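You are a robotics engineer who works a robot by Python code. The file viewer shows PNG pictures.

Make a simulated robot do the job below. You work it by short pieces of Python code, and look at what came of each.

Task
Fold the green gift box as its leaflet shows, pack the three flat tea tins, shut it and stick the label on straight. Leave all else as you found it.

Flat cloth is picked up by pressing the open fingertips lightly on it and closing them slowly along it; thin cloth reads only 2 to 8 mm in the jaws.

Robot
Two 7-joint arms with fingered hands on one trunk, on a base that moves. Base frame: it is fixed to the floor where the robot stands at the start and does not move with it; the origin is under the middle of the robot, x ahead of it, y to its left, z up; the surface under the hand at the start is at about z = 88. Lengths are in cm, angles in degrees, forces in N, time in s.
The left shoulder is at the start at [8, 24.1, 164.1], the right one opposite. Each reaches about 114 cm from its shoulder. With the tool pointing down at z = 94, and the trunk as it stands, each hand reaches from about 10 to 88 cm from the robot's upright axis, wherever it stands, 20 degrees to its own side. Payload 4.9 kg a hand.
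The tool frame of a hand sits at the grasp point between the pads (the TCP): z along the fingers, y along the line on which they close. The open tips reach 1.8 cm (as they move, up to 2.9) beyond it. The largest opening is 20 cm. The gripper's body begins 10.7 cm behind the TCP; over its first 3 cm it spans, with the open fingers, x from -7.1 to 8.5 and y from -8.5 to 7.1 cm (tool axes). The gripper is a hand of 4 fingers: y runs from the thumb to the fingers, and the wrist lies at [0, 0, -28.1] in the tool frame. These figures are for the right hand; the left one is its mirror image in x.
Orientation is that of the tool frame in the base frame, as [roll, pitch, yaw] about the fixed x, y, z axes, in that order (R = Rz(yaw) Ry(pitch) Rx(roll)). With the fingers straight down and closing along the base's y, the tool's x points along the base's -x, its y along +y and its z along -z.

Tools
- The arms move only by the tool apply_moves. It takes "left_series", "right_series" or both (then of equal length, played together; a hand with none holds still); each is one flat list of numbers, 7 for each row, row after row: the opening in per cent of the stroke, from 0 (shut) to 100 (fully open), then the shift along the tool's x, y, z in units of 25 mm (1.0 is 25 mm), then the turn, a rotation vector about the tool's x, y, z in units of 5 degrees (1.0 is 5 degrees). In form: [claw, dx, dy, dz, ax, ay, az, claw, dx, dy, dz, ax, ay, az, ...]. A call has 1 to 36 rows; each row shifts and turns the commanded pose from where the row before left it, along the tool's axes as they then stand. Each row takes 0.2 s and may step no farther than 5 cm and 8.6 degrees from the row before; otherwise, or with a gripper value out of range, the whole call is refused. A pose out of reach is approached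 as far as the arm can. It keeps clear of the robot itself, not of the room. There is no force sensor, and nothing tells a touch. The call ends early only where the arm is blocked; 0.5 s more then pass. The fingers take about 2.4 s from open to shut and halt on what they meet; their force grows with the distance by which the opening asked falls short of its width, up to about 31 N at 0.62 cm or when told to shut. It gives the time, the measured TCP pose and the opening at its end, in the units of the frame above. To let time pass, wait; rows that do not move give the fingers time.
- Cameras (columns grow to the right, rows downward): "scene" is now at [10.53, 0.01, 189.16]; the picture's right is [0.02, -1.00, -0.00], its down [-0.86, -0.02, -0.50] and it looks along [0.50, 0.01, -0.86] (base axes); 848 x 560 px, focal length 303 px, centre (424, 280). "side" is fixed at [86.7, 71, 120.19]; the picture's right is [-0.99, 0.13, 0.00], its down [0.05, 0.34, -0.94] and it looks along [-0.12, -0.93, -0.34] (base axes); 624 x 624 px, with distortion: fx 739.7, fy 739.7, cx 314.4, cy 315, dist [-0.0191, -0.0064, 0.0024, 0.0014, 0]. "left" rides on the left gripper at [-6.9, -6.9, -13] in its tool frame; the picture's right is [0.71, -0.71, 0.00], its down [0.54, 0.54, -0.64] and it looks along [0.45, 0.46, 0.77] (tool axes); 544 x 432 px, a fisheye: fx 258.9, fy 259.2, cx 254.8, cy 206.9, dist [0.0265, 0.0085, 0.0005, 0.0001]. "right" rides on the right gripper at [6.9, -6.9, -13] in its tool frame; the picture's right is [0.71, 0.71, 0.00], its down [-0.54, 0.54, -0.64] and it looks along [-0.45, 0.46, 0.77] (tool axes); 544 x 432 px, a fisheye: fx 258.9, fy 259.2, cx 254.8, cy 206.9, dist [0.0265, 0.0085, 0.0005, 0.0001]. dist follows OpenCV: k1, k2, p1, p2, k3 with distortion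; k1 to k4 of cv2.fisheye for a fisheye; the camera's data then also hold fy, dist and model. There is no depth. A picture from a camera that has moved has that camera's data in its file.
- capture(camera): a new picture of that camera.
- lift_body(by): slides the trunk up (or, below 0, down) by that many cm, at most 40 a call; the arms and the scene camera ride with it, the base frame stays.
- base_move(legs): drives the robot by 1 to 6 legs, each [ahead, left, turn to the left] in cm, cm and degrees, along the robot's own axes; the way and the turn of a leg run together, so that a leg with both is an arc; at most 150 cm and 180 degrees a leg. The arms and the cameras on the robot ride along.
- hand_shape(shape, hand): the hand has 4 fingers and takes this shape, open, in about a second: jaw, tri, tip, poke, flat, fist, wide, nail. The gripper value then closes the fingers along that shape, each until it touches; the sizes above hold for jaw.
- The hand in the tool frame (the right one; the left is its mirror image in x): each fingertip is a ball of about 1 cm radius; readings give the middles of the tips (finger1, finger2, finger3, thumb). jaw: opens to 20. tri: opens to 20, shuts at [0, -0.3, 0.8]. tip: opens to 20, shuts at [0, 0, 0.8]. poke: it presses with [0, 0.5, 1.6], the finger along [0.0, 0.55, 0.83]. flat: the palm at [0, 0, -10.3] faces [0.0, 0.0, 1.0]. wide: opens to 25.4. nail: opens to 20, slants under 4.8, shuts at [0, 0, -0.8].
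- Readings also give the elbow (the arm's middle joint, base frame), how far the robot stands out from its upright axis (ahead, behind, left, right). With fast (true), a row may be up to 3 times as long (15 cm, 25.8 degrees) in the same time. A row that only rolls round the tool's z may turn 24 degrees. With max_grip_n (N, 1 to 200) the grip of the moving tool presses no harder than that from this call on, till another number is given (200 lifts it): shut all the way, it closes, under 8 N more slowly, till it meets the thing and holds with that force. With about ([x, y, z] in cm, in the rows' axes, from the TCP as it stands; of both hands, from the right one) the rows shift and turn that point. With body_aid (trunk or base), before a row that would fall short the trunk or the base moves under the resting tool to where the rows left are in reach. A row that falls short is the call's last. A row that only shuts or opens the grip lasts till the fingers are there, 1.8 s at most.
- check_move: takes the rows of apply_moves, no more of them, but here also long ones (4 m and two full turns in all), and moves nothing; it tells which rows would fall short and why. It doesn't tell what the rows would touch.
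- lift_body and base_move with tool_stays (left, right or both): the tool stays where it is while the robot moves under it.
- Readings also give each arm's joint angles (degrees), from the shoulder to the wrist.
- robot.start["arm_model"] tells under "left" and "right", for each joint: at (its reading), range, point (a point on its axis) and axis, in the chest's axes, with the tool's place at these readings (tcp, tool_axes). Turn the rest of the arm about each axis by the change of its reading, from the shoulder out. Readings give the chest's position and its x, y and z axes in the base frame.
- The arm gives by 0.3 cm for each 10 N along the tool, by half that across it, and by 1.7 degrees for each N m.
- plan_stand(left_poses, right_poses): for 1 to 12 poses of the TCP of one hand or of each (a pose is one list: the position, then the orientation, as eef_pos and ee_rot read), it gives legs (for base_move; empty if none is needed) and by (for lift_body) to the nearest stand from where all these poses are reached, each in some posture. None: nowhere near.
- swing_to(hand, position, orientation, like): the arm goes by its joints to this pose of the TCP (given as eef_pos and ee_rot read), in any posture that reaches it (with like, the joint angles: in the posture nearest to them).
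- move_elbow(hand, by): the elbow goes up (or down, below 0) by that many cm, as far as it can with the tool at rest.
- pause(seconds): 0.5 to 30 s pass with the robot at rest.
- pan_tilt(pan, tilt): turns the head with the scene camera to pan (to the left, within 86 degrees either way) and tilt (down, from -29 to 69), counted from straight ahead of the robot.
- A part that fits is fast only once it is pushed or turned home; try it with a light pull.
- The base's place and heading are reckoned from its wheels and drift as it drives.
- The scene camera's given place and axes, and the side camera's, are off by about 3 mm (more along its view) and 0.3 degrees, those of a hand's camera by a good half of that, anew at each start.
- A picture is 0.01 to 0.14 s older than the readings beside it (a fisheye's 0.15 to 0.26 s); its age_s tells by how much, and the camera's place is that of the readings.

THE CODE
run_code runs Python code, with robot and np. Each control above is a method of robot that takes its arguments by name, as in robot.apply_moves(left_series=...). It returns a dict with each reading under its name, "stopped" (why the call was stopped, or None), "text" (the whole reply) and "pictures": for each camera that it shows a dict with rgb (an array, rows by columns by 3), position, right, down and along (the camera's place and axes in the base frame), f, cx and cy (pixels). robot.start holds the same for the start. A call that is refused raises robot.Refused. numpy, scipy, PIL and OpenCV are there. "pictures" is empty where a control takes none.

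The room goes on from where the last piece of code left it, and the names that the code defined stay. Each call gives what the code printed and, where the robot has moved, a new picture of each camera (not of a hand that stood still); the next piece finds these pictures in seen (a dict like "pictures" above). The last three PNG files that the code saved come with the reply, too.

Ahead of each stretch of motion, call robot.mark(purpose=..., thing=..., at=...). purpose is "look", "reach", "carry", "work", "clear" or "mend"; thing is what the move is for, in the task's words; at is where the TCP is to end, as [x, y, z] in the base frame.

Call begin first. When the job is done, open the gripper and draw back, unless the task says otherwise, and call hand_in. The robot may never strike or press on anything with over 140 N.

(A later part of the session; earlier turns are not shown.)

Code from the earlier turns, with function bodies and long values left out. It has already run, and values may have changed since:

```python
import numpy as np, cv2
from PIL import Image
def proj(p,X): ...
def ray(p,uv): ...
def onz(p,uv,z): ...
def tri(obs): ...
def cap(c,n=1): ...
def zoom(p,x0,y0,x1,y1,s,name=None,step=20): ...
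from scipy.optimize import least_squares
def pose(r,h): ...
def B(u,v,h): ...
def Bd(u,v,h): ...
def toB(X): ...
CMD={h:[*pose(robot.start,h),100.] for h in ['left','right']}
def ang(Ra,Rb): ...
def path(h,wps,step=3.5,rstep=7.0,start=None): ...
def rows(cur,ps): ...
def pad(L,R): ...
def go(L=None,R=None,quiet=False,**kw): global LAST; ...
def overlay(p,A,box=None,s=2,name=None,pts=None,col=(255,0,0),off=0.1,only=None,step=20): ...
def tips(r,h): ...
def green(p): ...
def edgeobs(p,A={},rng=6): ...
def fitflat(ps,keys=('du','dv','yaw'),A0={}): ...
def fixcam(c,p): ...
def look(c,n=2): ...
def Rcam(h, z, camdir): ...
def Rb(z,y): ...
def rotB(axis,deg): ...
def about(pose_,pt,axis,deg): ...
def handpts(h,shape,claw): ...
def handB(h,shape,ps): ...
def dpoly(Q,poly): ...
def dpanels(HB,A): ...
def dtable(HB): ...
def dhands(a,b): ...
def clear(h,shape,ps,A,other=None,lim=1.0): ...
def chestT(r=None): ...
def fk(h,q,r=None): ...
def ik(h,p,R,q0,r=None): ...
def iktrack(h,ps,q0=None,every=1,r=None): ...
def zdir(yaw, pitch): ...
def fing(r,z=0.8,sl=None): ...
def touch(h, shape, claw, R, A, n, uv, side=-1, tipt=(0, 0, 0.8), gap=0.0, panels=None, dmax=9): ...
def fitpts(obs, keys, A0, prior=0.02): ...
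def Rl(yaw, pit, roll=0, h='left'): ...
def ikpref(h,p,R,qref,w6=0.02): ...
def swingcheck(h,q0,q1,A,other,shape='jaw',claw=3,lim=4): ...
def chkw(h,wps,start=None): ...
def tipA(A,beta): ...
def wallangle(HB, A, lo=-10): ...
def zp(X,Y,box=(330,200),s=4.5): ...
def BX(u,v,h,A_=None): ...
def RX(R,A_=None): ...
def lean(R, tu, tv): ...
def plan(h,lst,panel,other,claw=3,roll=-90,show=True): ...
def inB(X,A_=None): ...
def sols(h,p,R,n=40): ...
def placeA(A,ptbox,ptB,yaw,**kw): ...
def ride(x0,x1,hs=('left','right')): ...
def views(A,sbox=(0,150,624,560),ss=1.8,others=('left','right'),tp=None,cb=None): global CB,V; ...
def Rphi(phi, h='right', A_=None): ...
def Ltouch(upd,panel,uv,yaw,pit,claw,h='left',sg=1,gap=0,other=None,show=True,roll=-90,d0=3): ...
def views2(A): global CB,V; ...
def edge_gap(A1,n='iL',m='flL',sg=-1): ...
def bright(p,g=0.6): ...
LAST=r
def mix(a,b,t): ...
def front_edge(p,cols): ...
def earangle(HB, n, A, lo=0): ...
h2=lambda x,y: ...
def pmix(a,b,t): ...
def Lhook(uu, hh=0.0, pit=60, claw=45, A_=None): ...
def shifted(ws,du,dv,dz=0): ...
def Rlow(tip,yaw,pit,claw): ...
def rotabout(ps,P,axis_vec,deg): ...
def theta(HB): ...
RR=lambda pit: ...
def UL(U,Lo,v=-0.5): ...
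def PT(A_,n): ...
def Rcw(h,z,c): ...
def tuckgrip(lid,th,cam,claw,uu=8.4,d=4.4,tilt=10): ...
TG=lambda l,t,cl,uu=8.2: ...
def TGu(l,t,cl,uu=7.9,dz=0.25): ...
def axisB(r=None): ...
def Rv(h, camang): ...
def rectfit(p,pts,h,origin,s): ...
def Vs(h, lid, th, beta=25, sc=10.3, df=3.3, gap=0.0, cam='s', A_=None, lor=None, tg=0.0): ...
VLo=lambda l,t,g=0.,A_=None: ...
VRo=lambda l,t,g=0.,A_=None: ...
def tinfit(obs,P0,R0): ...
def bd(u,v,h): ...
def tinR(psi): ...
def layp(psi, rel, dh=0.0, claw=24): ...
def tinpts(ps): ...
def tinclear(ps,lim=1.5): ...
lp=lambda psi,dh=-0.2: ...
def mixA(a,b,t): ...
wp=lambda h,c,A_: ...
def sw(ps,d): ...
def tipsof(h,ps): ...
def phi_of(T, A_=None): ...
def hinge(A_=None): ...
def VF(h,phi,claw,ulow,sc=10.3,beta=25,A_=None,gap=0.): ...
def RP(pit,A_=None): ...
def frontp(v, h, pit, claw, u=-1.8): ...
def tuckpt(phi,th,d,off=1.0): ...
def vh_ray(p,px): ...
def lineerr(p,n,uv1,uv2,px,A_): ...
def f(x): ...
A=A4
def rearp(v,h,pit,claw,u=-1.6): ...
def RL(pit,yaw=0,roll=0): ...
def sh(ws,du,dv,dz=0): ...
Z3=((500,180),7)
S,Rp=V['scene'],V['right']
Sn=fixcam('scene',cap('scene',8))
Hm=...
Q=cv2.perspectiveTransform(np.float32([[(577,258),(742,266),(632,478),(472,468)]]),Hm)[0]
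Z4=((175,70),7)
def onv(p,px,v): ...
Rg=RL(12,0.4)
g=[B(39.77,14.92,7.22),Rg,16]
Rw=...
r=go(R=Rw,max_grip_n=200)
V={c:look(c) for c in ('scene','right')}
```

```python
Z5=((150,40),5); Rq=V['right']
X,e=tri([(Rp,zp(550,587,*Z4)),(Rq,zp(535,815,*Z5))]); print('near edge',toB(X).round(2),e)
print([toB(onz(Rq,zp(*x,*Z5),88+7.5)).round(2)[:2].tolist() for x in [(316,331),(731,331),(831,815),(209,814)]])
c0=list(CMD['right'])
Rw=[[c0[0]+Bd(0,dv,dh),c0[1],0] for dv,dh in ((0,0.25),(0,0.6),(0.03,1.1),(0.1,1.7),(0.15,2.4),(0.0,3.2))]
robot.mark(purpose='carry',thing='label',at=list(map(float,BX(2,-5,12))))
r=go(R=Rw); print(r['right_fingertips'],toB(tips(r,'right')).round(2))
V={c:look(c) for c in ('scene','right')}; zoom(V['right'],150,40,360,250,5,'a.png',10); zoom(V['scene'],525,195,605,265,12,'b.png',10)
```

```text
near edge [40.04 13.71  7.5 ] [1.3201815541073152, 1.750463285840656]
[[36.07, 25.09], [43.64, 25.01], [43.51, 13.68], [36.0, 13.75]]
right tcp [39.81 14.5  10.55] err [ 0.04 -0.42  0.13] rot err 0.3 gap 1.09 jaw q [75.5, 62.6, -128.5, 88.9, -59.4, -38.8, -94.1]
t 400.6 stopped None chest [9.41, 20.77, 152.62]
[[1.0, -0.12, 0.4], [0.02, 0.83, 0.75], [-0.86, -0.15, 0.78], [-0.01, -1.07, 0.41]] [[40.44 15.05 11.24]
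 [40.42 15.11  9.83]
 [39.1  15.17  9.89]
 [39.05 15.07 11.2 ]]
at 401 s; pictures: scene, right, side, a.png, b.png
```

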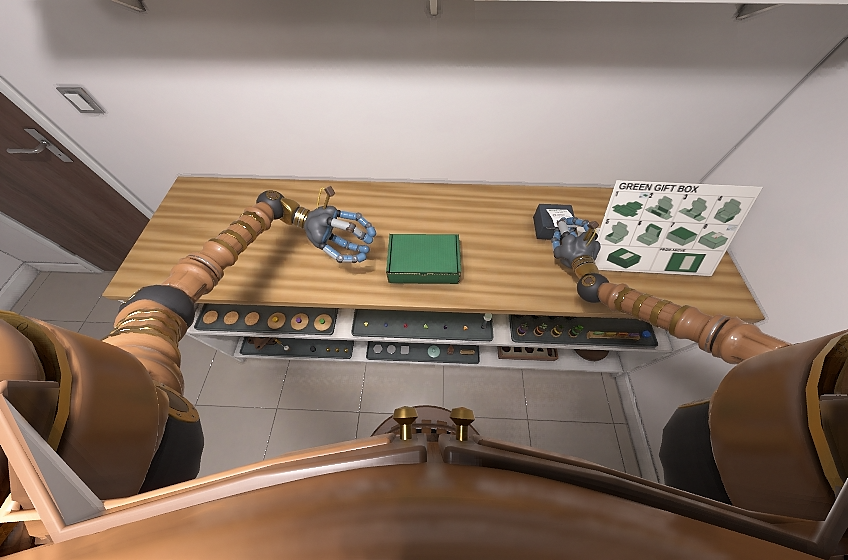

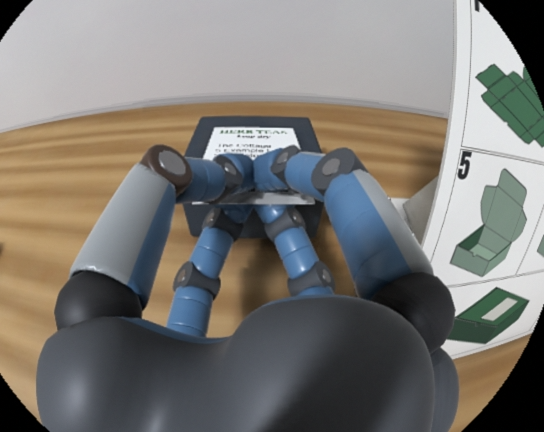

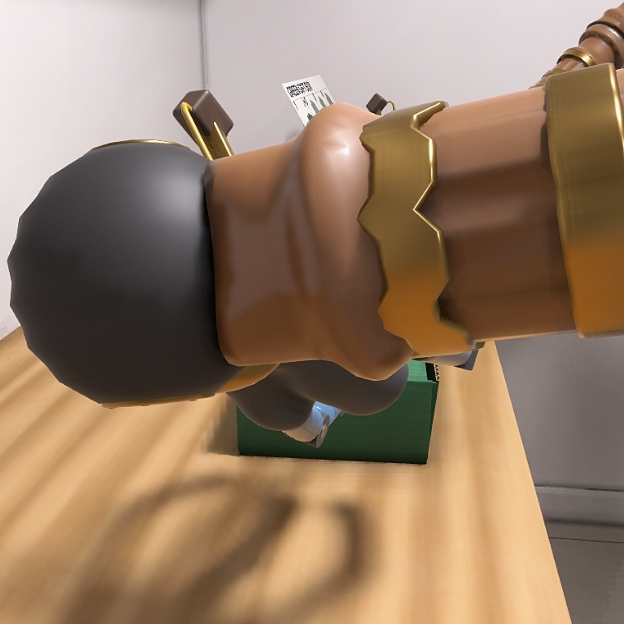

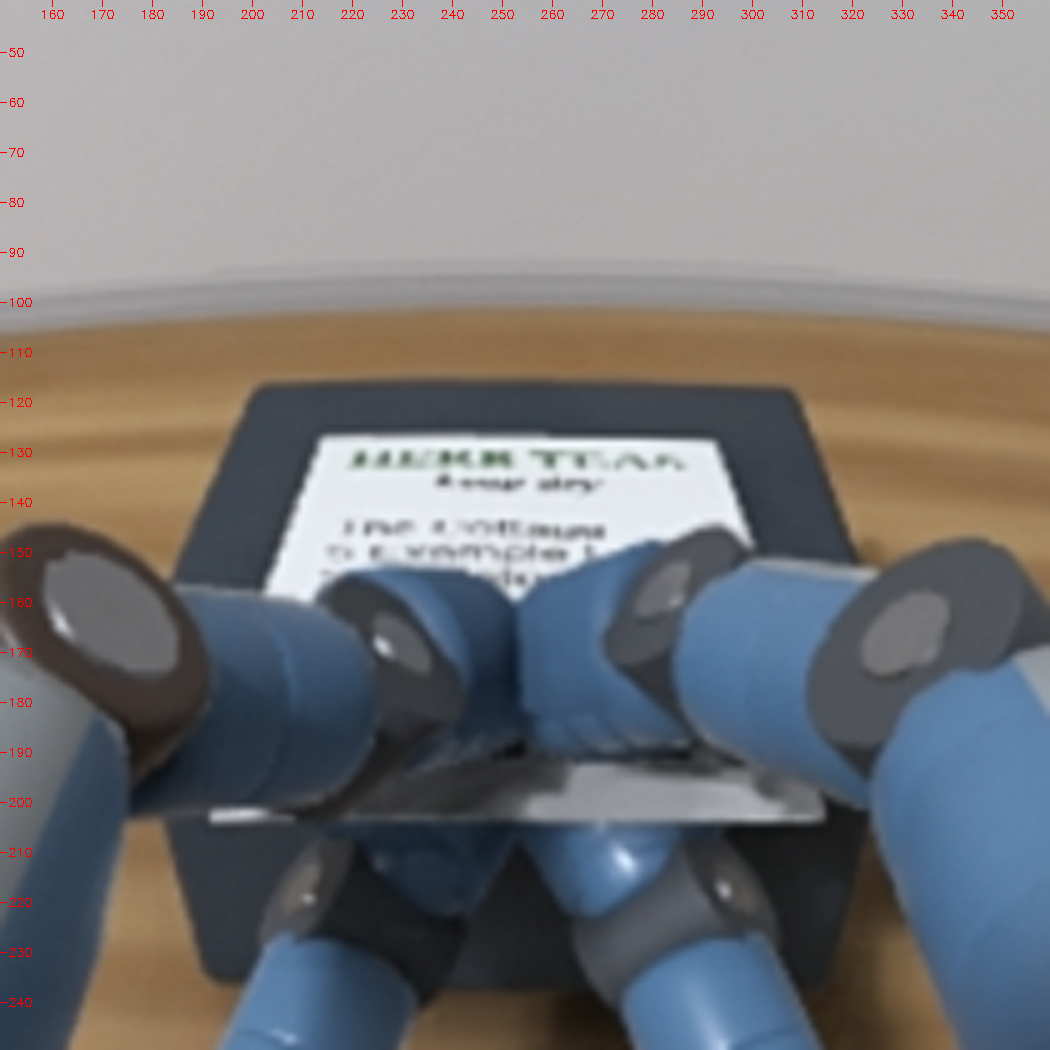

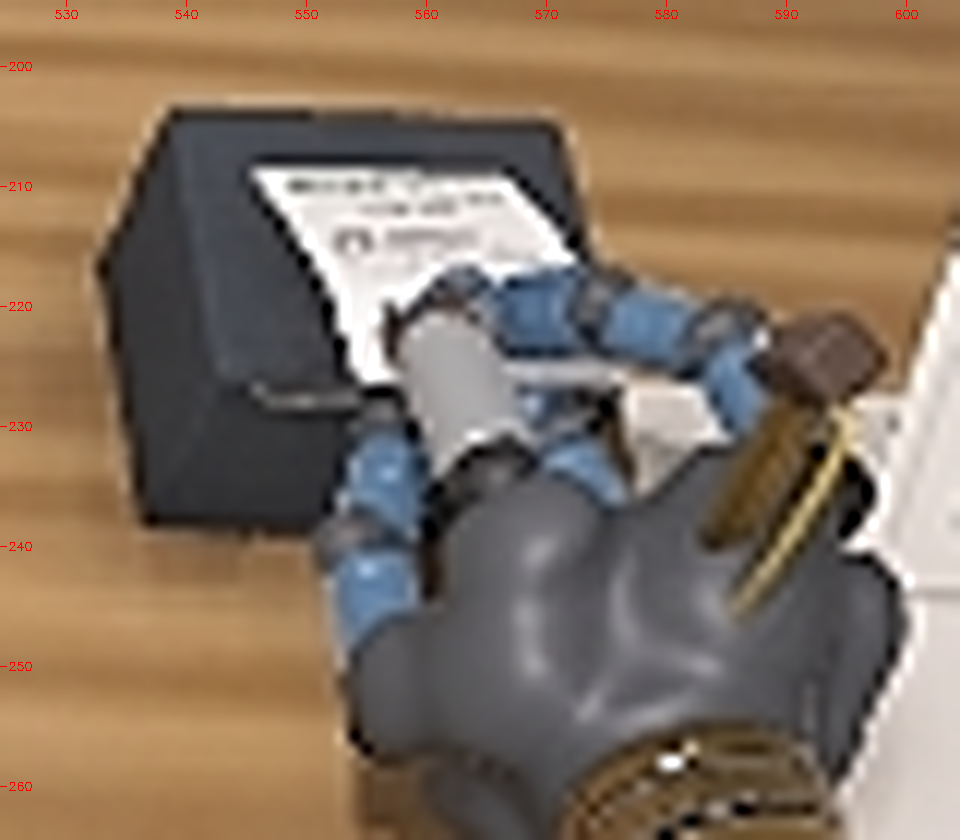

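```python
Rr=V['right']
print('before',[toB(onz(Rq,zp(*x,*Z5),88+7.4)).round(2)[:2].tolist() for x in [(235,279),(810,279),(316,331),(731,331)]],[toB(onz(Rq,zp(*x,*Z5),88)).round(2)[:2].tolist() for x in [(205,922),(840,924)]])
print('now   ',[toB(onz(Rr,zp(*x,*Z5),88+7.4)).round(2)[:2].tolist() for x in [(255,385),(795,390),(320,436),(717,441)]],[toB(onz(Rr,zp(*x,*Z5),88)).round(2)[:2].tolist() for x in [(210,983),(815,988)]])
Z6=((525,195),12); S2=V['scene']
for n,a,b in (('far L',(251,168),(320,436)),('far R',(510,176),(717,441)),('top far L',(170,108),(255,385)),('top far R',(557,122),(795,390)),('near L',(355,385),(210,822)),('near R',(622,380),(824,822))):
    X,e=tri([(S2,zp(*a,*Z6)),(Rr,zp(*b,*Z5))]); print(n,toB(X).round(2),np.round(e,1))
for px in [(251,168),(290,218),(325,275),(340,330),(355,385)]:
    o=toB(S2['position']); e=toB(S2['position']+ray(S2,zp(*px,*Z6)))-o; print(px,(o+e*(36.2-o[0])/e[0]).round(2))
```

```text
before [[34.12, 27.57], [45.56, 27.44], [36.04, 25.26], [43.67, 25.19]] [[33.91, 17.26], [45.63, 17.14]]
now    [[34.08, 28.83], [46.12, 28.53], [35.8, 26.67], [44.1, 26.42]] [[33.42, 17.91], [46.1, 17.71]]
far L [35.98 23.97  8.53] [1.9 6.7]
far R [43.17 22.88  9.32] [1.6 5.8]
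top far L [34.21 26.84  7.97] [1.8 5.9]
top far R [44.92 24.87  9.34] [1.4 4.5]
near L [36.13 13.57 10.49] [0.6 3.4]
near R [43.92 14.25  9.86] [0.  0.3]
(251, 168) [36.2  24.49  7.14]
(290, 218) [36.2  21.01  8.77]
(325, 275) [36.2  17.74 10.  ]
(340, 330) [36.2  15.59 10.12]
(355, 385) [36.2  13.5  10.24]
at 401 s; pictures: none, as the robot has not moved
```

```python
V2={c:look(c,4) for c in ('scene','right','left')}
def boxov(p,u0,u1,v0,v1,h0,h1,crop,s,name):
    im=zoom(p,*crop,s,None,10)
    C={(i,j,k):B((u0,u1)[i],(v0,v1)[j],(h0,h1)[k]) for i in (0,1) for j in (0,1) for k in (0,1)}
    for a in C:
        for b in C:
            if a<b and sum(x!=y for x,y in zip(a,b))==1:
                q=(proj(p,np.linspace(C[a],C[b],10))-crop[:2]+.5)*s; cv2.polylines(im,[np.round(q*8).astype(np.int32)],False,(255,0,0),1,cv2.LINE_AA,3)
    return im
a=boxov(Rq,33.95,45.7,17.2,27.7,0,7.4,(160,70,350,260),3.6,None); b=boxov(V2['right'],33.95,45.7,17.2,27.7,0,7.4,(160,70,350,260),3.6,None)
Image.fromarray(np.hstack([a,b])).save('a.png')
a=boxov(Sn,33.95,45.7,17.2,27.7,0,7.4,(520,190,590,255),10,None); b=boxov(V2['scene'],33.95,45.7,17.2,27.7,0,7.4,(520,190,590,255),10,None)
Image.fromarray(np.hstack([a,b])).save('b.png')
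q=proj(V2['left'],B(40,22,4))[0]; print(q); zoom(V2['left'],max(0,int(q[0])-50),max(0,int(q[1])-40),int(q[0])+70,max(0,int(q[1])-40)+90,8,'c.png',10)
print(toB(Rq['position']),toB(Rr['position']),toB(V2['right']['position']),V2['right'].get('age_s'))
```

```text
[167.8674451 -38.9860816]
[39.7941935   4.06923075 19.44      ] [39.9363889   3.92029966 22.86      ] [39.9363889   3.92029966 22.86      ] 0.19
at 401 s; pictures: a.png, b.png, c.png
```

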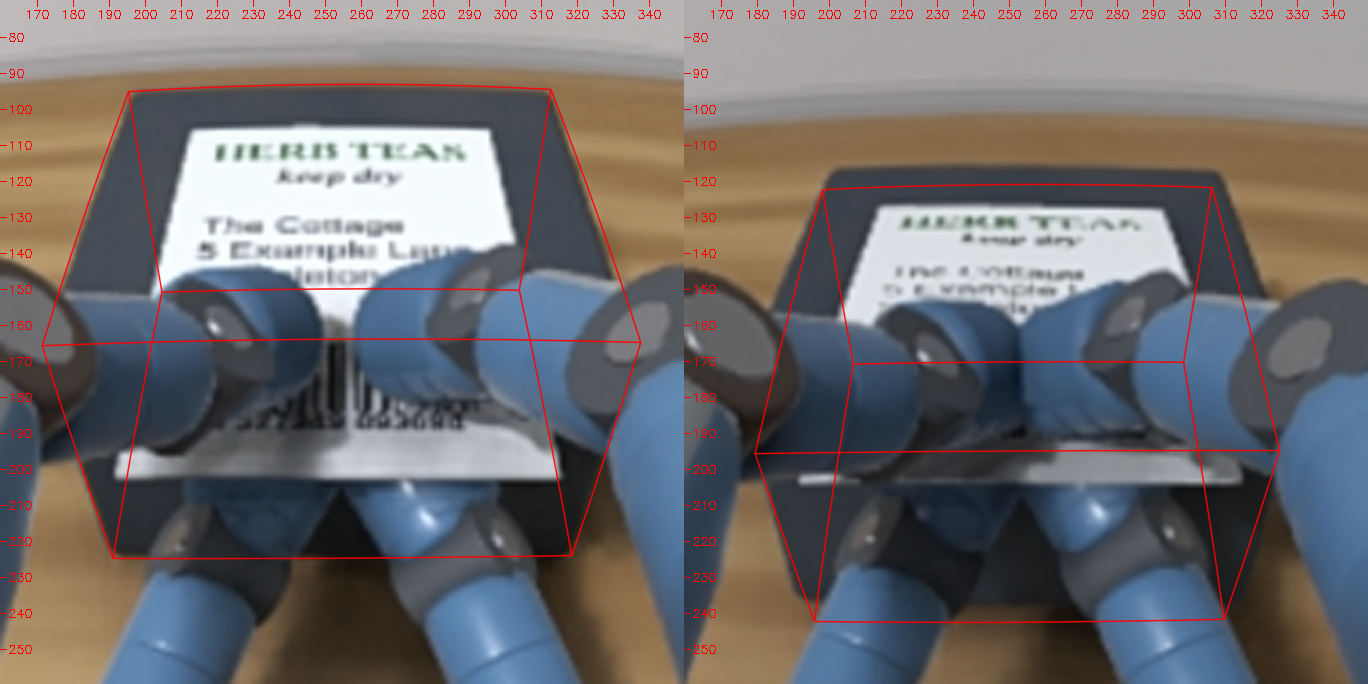

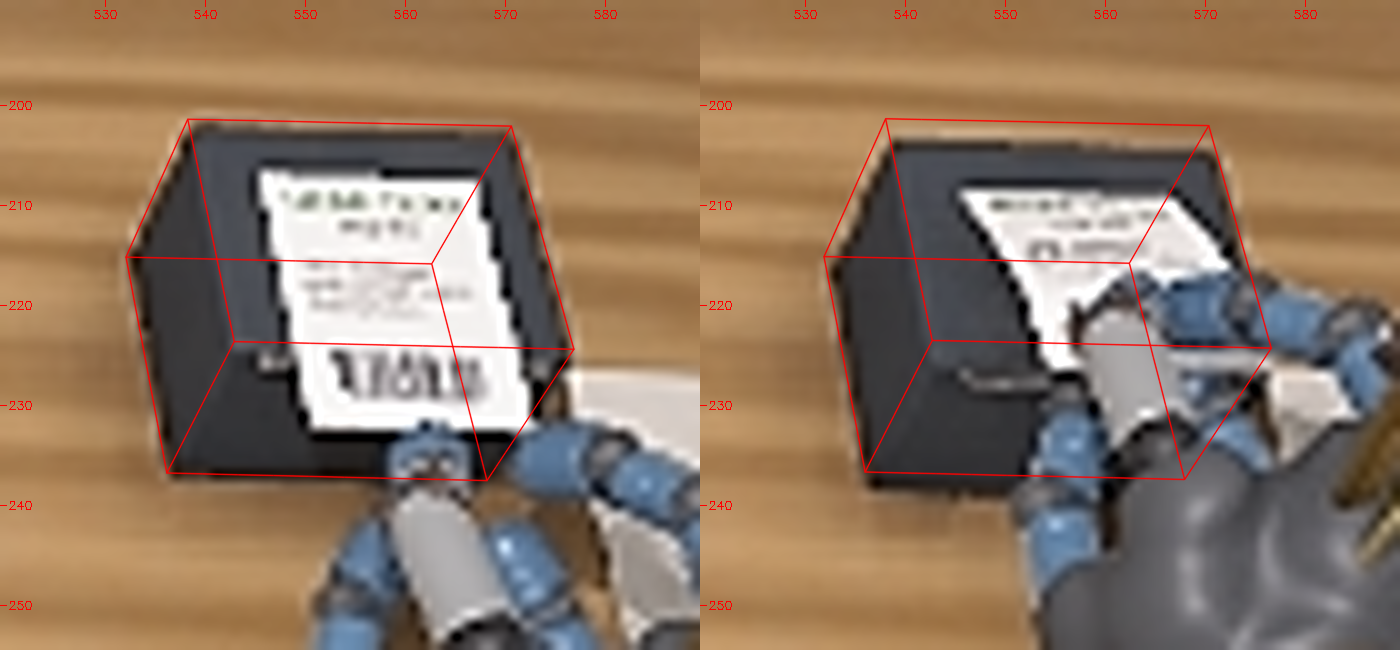

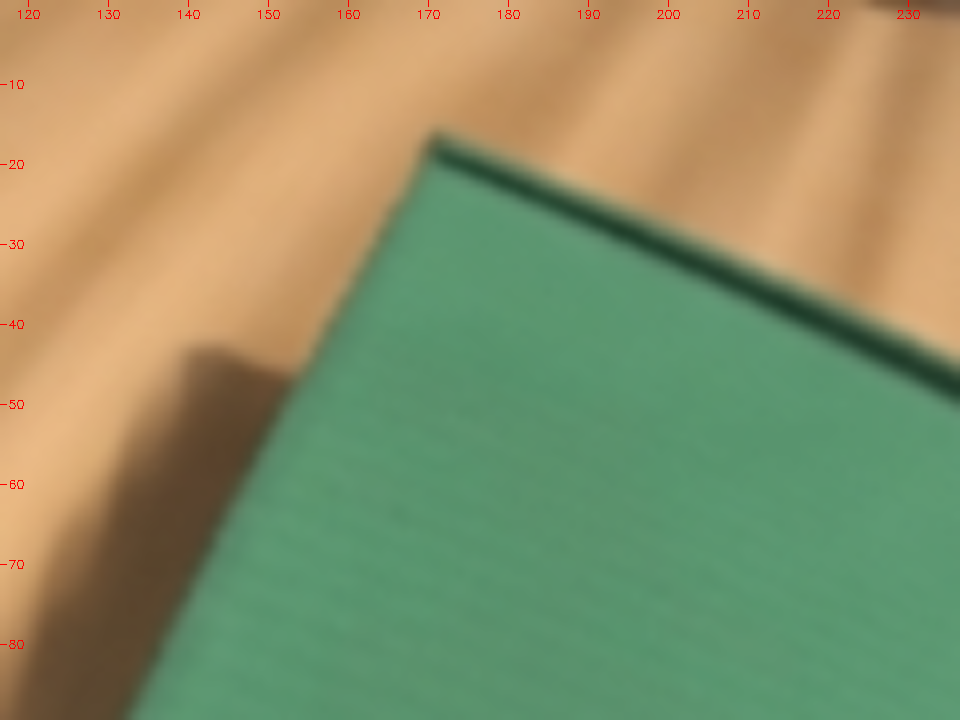

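```python
def topview(p,u0,u1,v0,v1,h,s=12):
    uu,vv=np.meshgrid(np.arange(u0,u1,1/s),np.arange(v1,v0,-1/s)); P=B(0,0,h)+uu.reshape(-1,1)*Bd(1,0,0)+vv.reshape(-1,1)*Bd(0,1,0)
    q=proj(p,P).reshape(*uu.shape,2).astype(np.float32); im=np.ascontiguousarray(cv2.remap(p['rgb'],q[...,0],q[...,1],cv2.INTER_CUBIC))
    for u in range(int(np.ceil(u0/5))*5,int(u1),5): cv2.putText(im,str(u),(int((u-u0)*s)-6,12),0,0.4,(255,0,0),1); cv2.line(im,(int((u-u0)*s),14),(int((u-u0)*s),22),(255,0,0),1)
    for v in range(int(np.ceil(v0/5))*5,int(v1),5): cv2.putText(im,str(v),(10,int((v1-v)*s)+4),0,0.4,(255,0,0),1); cv2.line(im,(0,int((v1-v)*s)),(8,int((v1-v)*s)),(255,0,0),1)
    return im
Image.fromarray(np.hstack([topview(p_,10,55,0,55,0,10) for p_ in (Rp,Rq,V2['right'])])).save('a.png')
for p_ in (Rp,Rq,V2['right']): print(toB(p_['position']).round(2),(toB(p_['position']+p_['along'])-toB(p_['position'])).round(4))
Image.fromarray(np.hstack([topview(p_,25,55,8,40,0,20) for p_ in (Sn,V2['scene'])])).save('b.png')
```

```text
[40.3  -1.8  20.62] [-6.000e-04  6.154e-01 -7.883e-01]
[39.79  4.07 19.44] [ 0.0029  0.6144 -0.789 ]
[39.94  3.92 22.86] [ 0.0056  0.615  -0.7885]
at 401 s; pictures: a.png, b.png
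```

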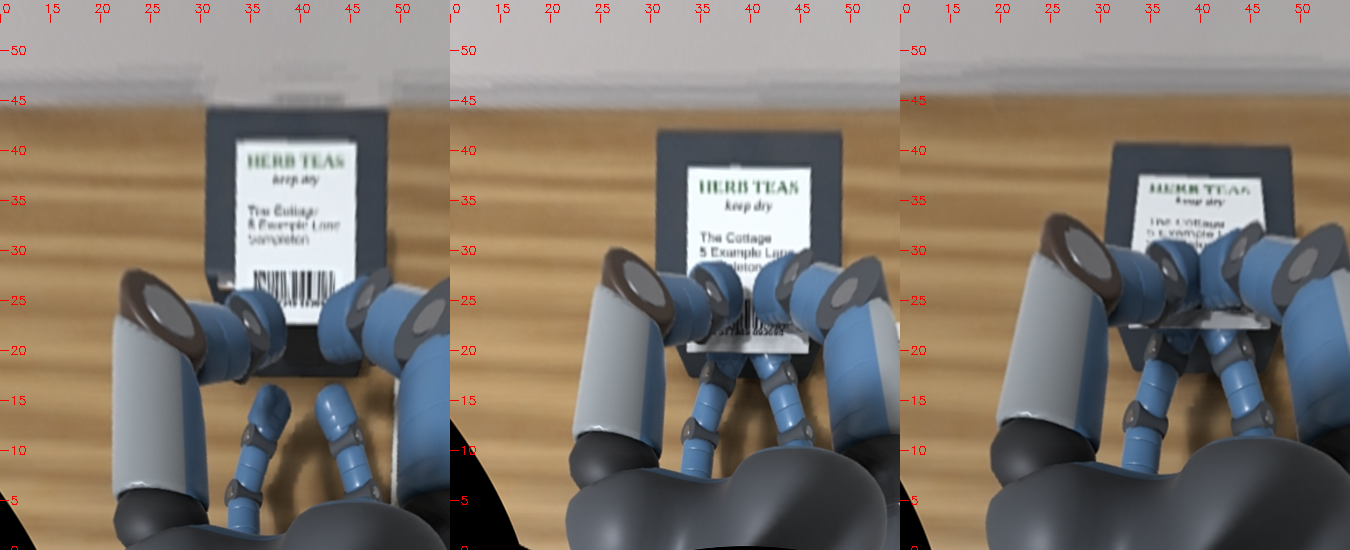

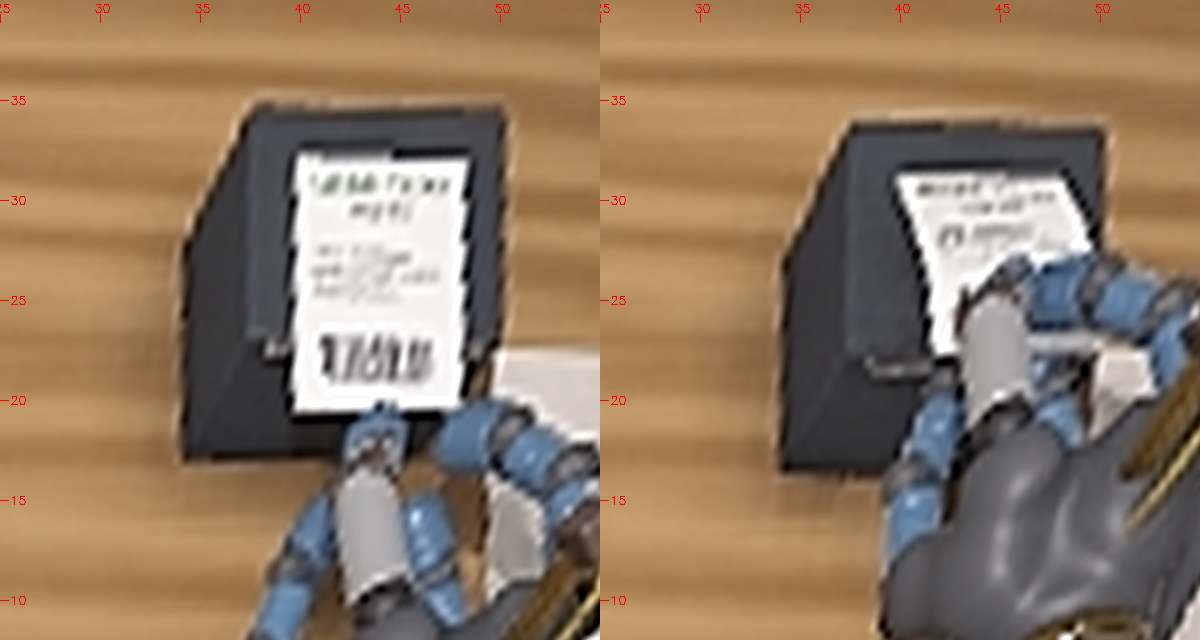

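```python
c0=list(CMD['right']); p0=toB(c0[0])
def lab_pose(v,h,pit,u=39.77): R_=RL(pit,0.4); return [B(u,v,h)-0.55*R_[:,2],R_,0]
pin0=toB(c0[0]+0.55*c0[1][:,2]); FE=np.array([24.75,7.4]); d=pin0[1:]-FE; rad=np.hypot(*d); a0=np.degrees(np.arctan2(d[1],-d[0])); print(pin0,rad,a0)
Rw=[lab_pose(FE[0]-rad*np.cos(np.radians(a)),FE[1]+rad*np.sin(np.radians(a)),p_) for a,p_ in ((23,13.5),(29,15.5),(35,17.5),(41,19.5),(47,21),(52,22))]
r=go(R=Rw); print(r['right_fingertips'])
V={c:look(c) for c in ('scene','right')}; zoom(V['right'],150,60,360,290,4.5,'a.png',10); zoom(V['scene'],525,185,605,255,12,'b.png',10)
```

```text
[39.77375579 15.45796807 10.30564857] 9.73574090644351 17.36463324888932
right tcp [39.89 18.21 15.29] err [ 0.12 -0.04  0.01] rot err 0.3 gap 1.1 jaw q [68.9, 75.3, -127.8, 94.9, -31.9, -36.9, -105.3]
t 402.2 stopped None chest [9.78, 20.56, 152.38]
[[0.99, -0.23, 0.43], [0.11, 0.92, 0.85], [-0.86, -0.15, 0.78], [-0.01, -1.07, 0.41]]
at 402 s; pictures: scene, right, side, a.png, b.png
```

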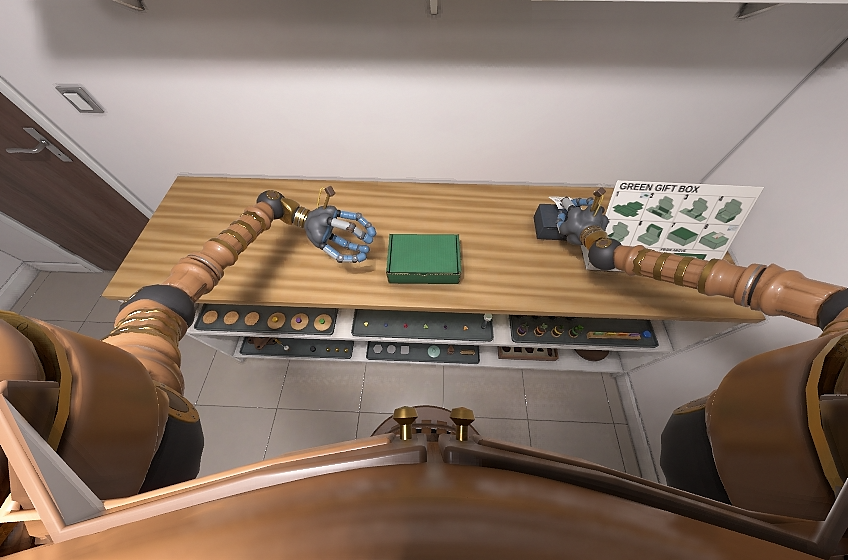

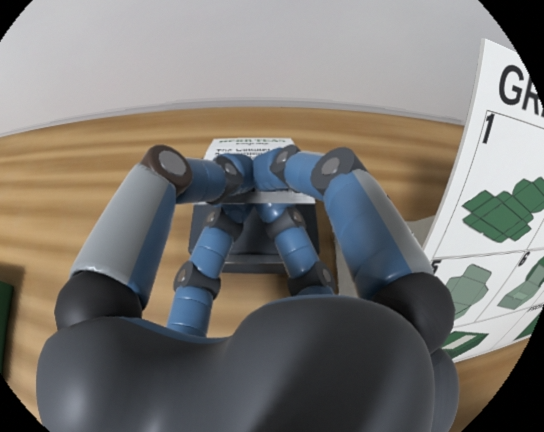

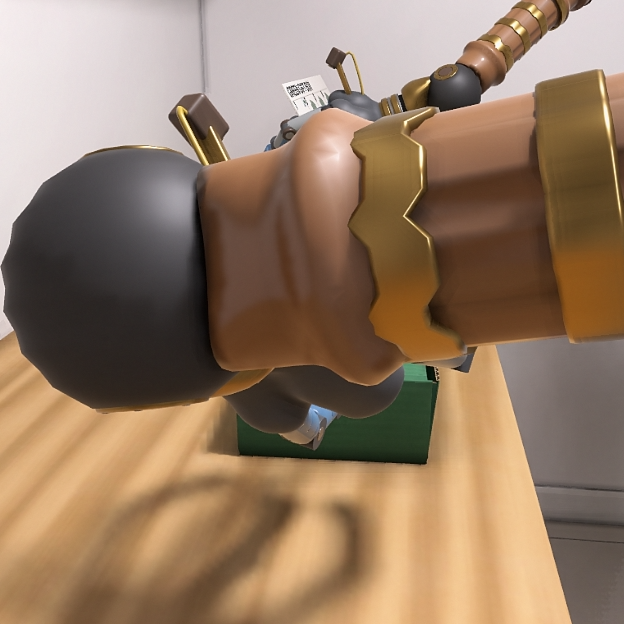

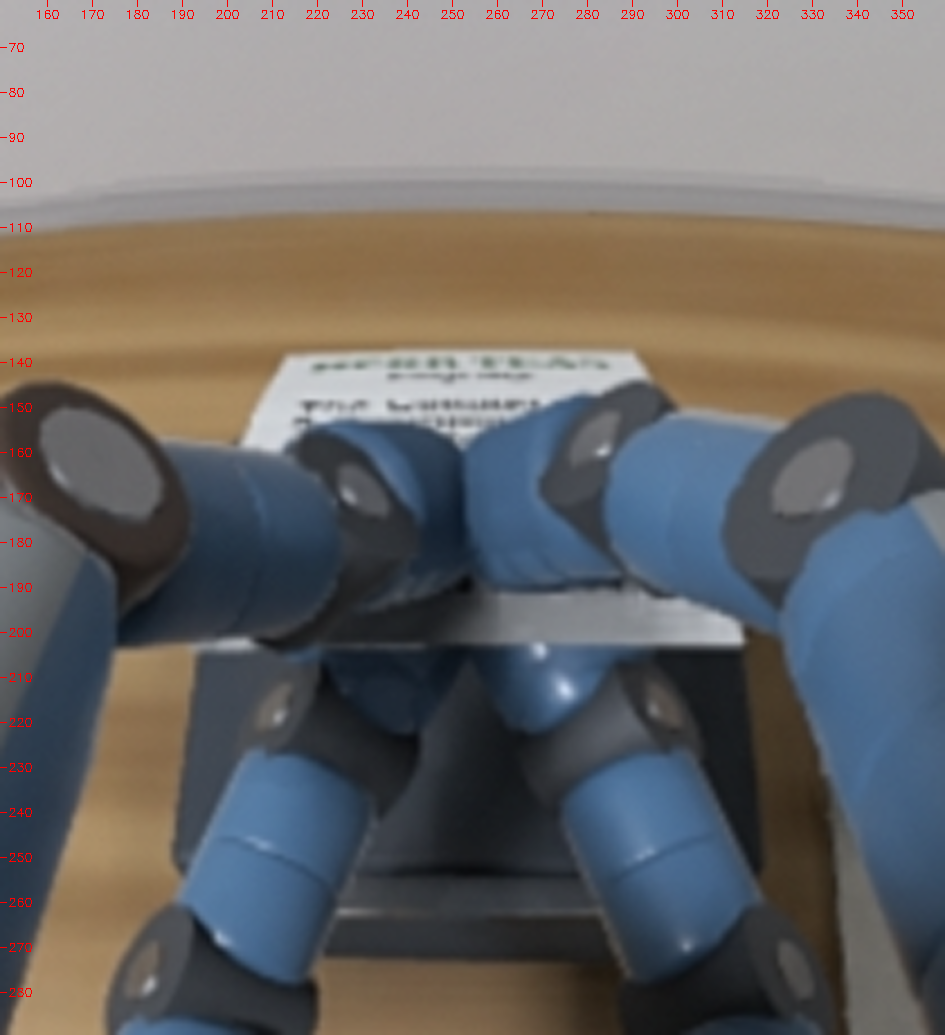

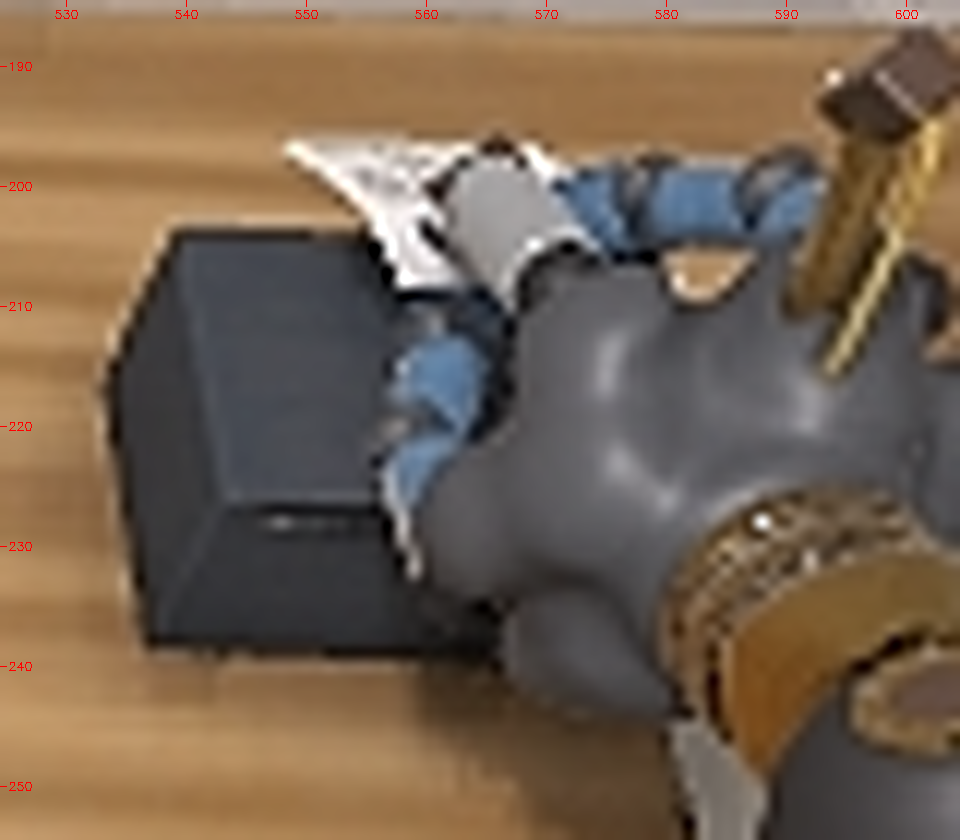

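```python
Rr=look('right',6); S3=look('scene',6); Z7=((150,60),4.5); Z8=((525,185),12)
p,R=pose(LAST,'right')
def edge_by_width(pic,a,b,Wd=7.55):
    da,db=ray(pic,a),ray(pic,b); ax_=pic['right']
    # both ends equally far along the camera's optical plane is not assumed: solve with level edge
    def f(x):
        P,Q=pic['position']+x[0]*da,pic['position']+x[1]*db; return [np.linalg.norm(P-Q)-Wd,P[2]-Q[2]]
    s=least_squares(f,[20,20]); return pic['position']+s.x[0]*da,pic['position']+s.x[1]*db
FL,FR=edge_by_width(Rr,zp(285,354,*Z7),zp(635,351,*Z7)); NL,NR=edge_by_width(Rr,zp(192,648,*Z7),zp(743,645,*Z7))
for n,X in (('FL',FL),('FR',FR),('NL',NL),('NR',NR)): print(n,toB(X).round(2))
print('chord',np.linalg.norm((FL+FR-NL-NR)/2))
for px in [(285,145),(330,178),(368,212),(385,255),(400,290)]:
    o=toB(S3['position']); e=toB(S3['position']+ray(S3,zp(*px,*Z8)))-o; print(px,(o+e*(36.2-o[0])/e[0]).round(2))
zoom(Rr,185,125,325,215,8,'a.png',10); zoom(S3,375,220,475,295,11,'b.png',10)
```

```text
FL [35.74 27.1  10.8 ]
FR [43.29 27.07 10.8 ]
NL [35.88 17.28 15.42]
NR [43.43 17.24 15.42]
chord 10.856355657760172
(285, 145) [36.2  26.74 10.77]
(330, 178) [36.2  23.41 12.81]
(368, 212) [36.2  20.59 14.35]
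(385, 255) [36.2  18.69 14.67]
(400, 290) [36.2  17.11 14.99]
at 402 s; pictures: a.png, b.png
```

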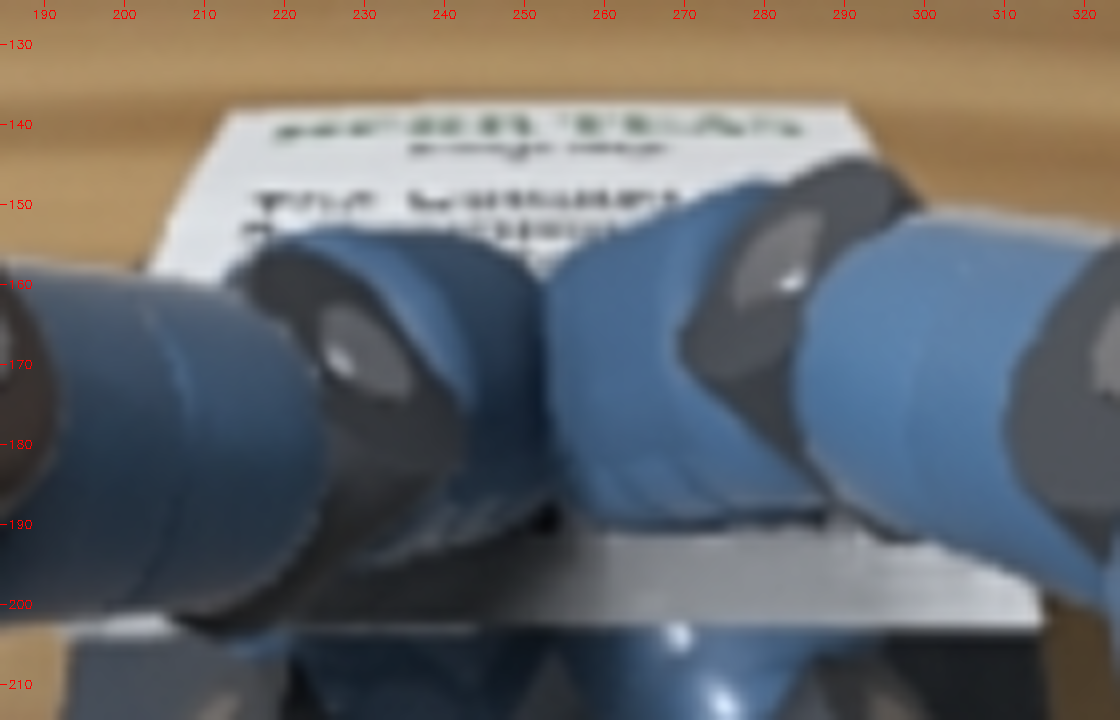

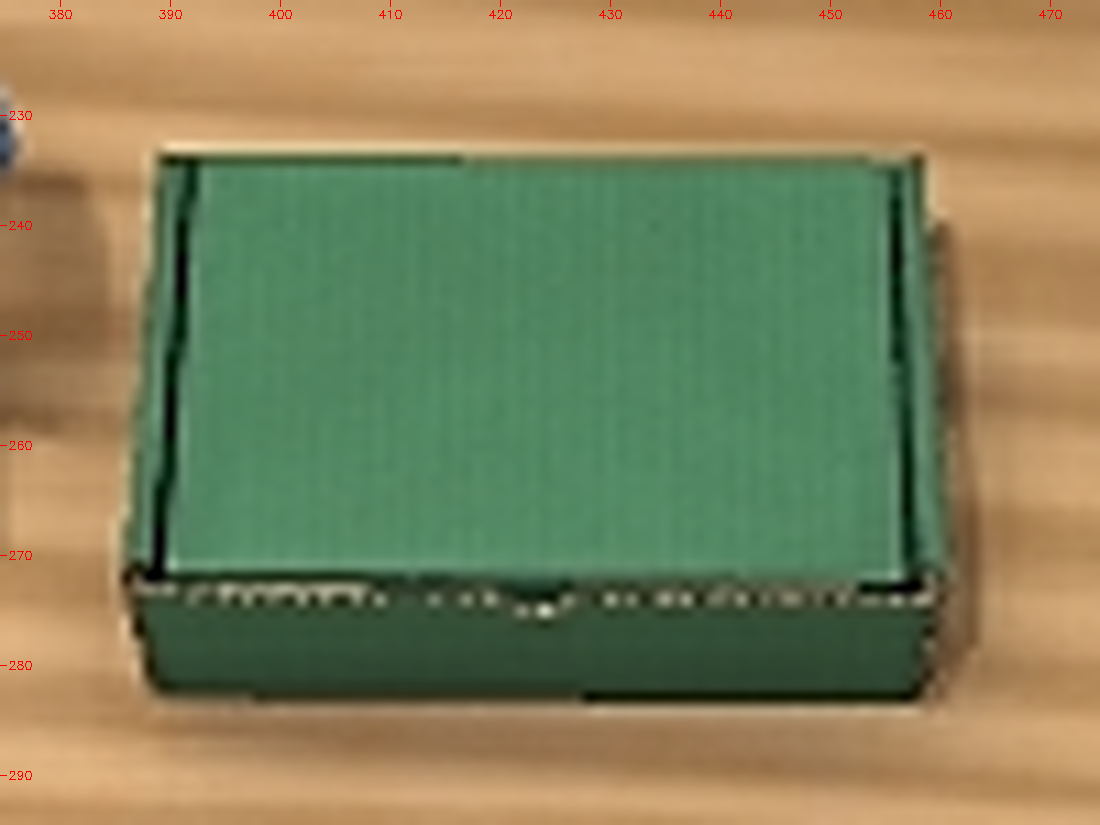

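```python
Z9=((375,220),11)
Q=np.array([inB(onz(S3,zp(*x,*Z9),88+7.55)) for x in [(195,163),(893,165),(905,578),(166,572),(160,157),(922,159)]]); print(Q[:,:2].round(2).tolist())
# label in the tool frame
p,R=pose(LAST,'right'); LT={n:R.T@(X-p) for n,X in (('FL',FL),('FR',FR),('NL',NL),('NR',NR))}; print({k:v.round(2).tolist() for k,v in LT.items()})
FM=(LT['FL']+LT['FR'])/2
def place(u,v,h,pit=22,dyaw=0.):
    R_=RX(RL(pit,0.4-dyaw)); return [BX(u,v,h)-R_@FM,R_,0]
hov=place(2.25,5.6,9.2); print(inB(hov[0]).round(2))
c0=list(CMD['right']); ws=[]; N=16
for i in range(1,N+1):
    s_=i/N; t=0.4*s_+0.6*(3*s_**2-2*s_**3); w=pmix(c0,hov,t); w[0]=w[0]+Bd(0,-4*np.sin(np.pi*t),2.0*np.sin(np.pi*t)+1.0*np.sin(np.pi*t**3)); ws.append(w)
Rw=path('right',ws,step=4.8); print(len(Rw),[round(toB(w[0]+w[1]@FM)[2],1) for w in Rw])
def LP(u,v,h,claw=28,cam=90): return [BX(u,v,h),RX(Rv('left',cam)),claw]
cl=list(CMD['left']); print('turn',ang(cl[1],LP(0,0,0)[1]),ang(cl[1],LP(0,0,0,cam=0)[1]))
lh=LP(1.5,9.0,14.5); m=pmix(cl,lh,0.5); m[0]=BX(-10,6,17)
Lw=path('left',[m,lh],step=2.0,rstep=4.5); print(len(Lw),chkw('left',Lw),iktrack('left',Lw+[LP(2,7.3,9)]))
L_,R__,n=pad(Lw,Rw)
print([round(dhands(handB('left','jaw',a),handB('right','jaw',b))[0],1) for a,b in zip(L_,R__)])
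print([round(min(d for d,_,_ in dpanels(handB('left','jaw',a),A).values()),1) for a in Lw])
print(robot.check_move(left_series=rows(CMD['left'],L_),right_series=rows(CMD['right'],R__))['text'].split('\n')[0])
print(dhands(handB('left','jaw',LP(2,7.3,9)),handB('right','jaw',place(2,5.3,6.0))))
```

```text
[[-10.16, 7.12], [11.47, 7.0], [11.05, -7.95], [-10.22, -7.72], [-11.26, 7.36], [12.38, 7.23]]
{'FL': [-3.62, -2.36, 9.88], 'FR': [1.75, 2.95, 9.92], 'NL': [-3.01, -2.65, -0.95], 'NR': [2.35, 2.67, -0.92]}
[ 2.64 -3.26 13.72]
16 [np.float64(10.9), np.float64(11.1), np.float64(11.4), np.float64(11.6), np.float64(11.9), np.float64(12.1), np.float64(12.3), np.float64(12.4), np.float64(12.4), np.float64(12.3), np.float64(12.0), np.float64(11.6), np.float64(11.1), np.float64(10.4), np.float64(9.7), np.float64(9.2)]
turn 94.52706945114828 71.52807342900707
22 every row is in reach (array([  12.,   78., -110.,   66.,  -94.,   67.,   12.]), np.float64(0.0))
[np.float64(53.6), np.float64(50.6), np.float64(47.2), np.float64(43.7), np.float64(40.0), np.float64(36.3), np.float64(32.8), np.float64(29.0), np.float64(25.2), np.float64(21.8), np.float64(18.8), np.float64(15.2), np.float64(11.6), np.float64(8.5), np.float64(6.2), np.float64(4.8), np.float64(4.4), np.float64(4.3), np.float64(4.4), np.float64(4.7), np.float64(5.1), np.float64(5.6)]
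[np.float64(6.0), np.float64(5.7), np.float64(5.5), np.float64(5.3), np.float64(5.1), np.float64(5.0), np.float64(4.9), np.float64(5.0), np.float64(5.0), np.float64(5.2), np.float64(5.4), np.float64(5.3), np.float64(5.3), np.float64(5.2), np.float64(5.2), np.float64(5.2), np.float64(5.1), np.float64(5.1), np.float64(5.1), np.float64(5.1), np.float64(5.0), np.float64(5.0)]
every row is in reach
(np.float64(4.163637710262673), 'f3m/f1d')
at 402 s; pictures: scene, side
```

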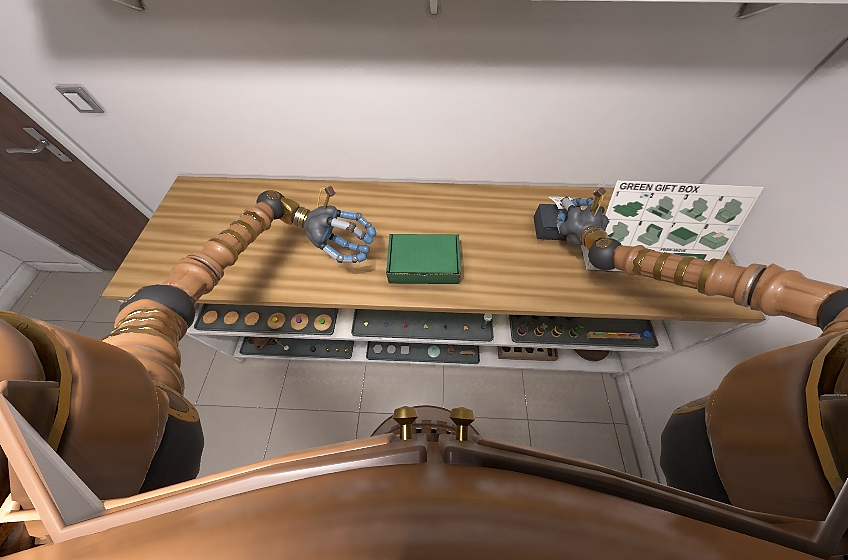

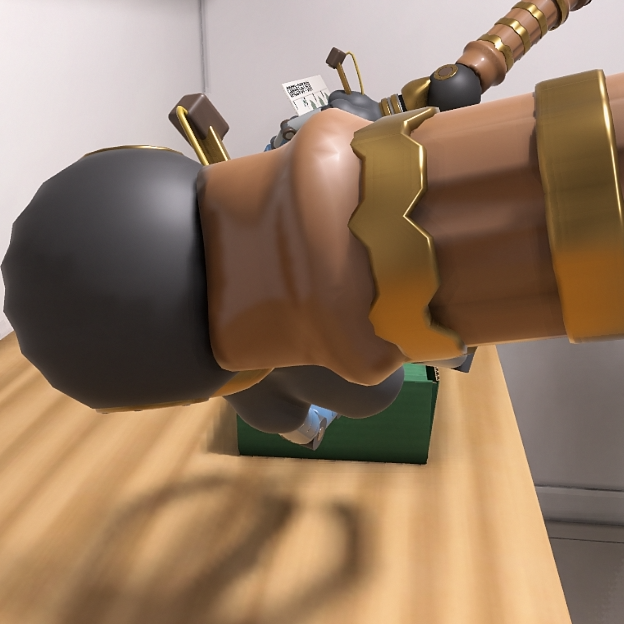

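```python
hov=place(2.4,5.4,9.1); ws=[]; N=21
for i in range(1,N+1):
    s_=i/N; t=0.4*s_+0.6*(3*s_**2-2*s_**3); w=pmix(c0,hov,t); w[0]=w[0]+Bd(0,-4*np.sin(np.pi*t),2.0*np.sin(np.pi*t)+1.0*np.sin(np.pi*t**3)); ws.append(w)
Rw=path('right',ws,step=4.8)
lh=LP(2.3,9.2,14.0); m=pmix(cl,lh,0.5); m[0]=BX(-10,6.5,16.5)
Lw=path('left',[(*m,dict(n=11)),(*lh,dict(n=10))])
robot.mark(purpose='carry',thing='label',at=list(map(float,place(2.4,5.4,7.6)[0])))
r=go(Lw,Rw); print(r['right_fingertips'])
V={c:look(c,4) for c in ('scene','right','left','side')}
p,R=pose(r,'right'); LW=np.array([p+R@LT[k] for k in LT])
overlay(V['right'],A,(90,40,420,270),3.2,'a.png',LW,only=['lid']); overlay(V['left'],A,(80,40,430,330),3,'b.png',LW,only=['lid']); overlay(V['scene'],A,(375,220,475,295),11,'c.png',LW,only=['lid'])
```

```text
left tcp [-5.73 13.26 14.1 ] err [ 0.09 -0.03  0.1 ] rot err 0.3 gap 5.65 jaw q [11.8, 82.3, -109.4, 66.9, -90.1, 69.3, 12.2]
right tcp [-4.86  0.46 13.79] err [ 0.07 -0.18  0.17] rot err 0.3 gap 1.09 jaw q [38.6, 49.1, -123.7, 111.7, -29.5, -86.6, -127.1]
t 407.4 stopped None chest [9.8, 20.63, 152.46]
[[0.99, -0.23, 0.43], [0.15, 0.81, 0.84], [-0.86, -0.15, 0.78], [-0.01, -1.07, 0.41]]
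at 407 s; pictures: scene, right, left, side, a.png, b.png, c.png
```

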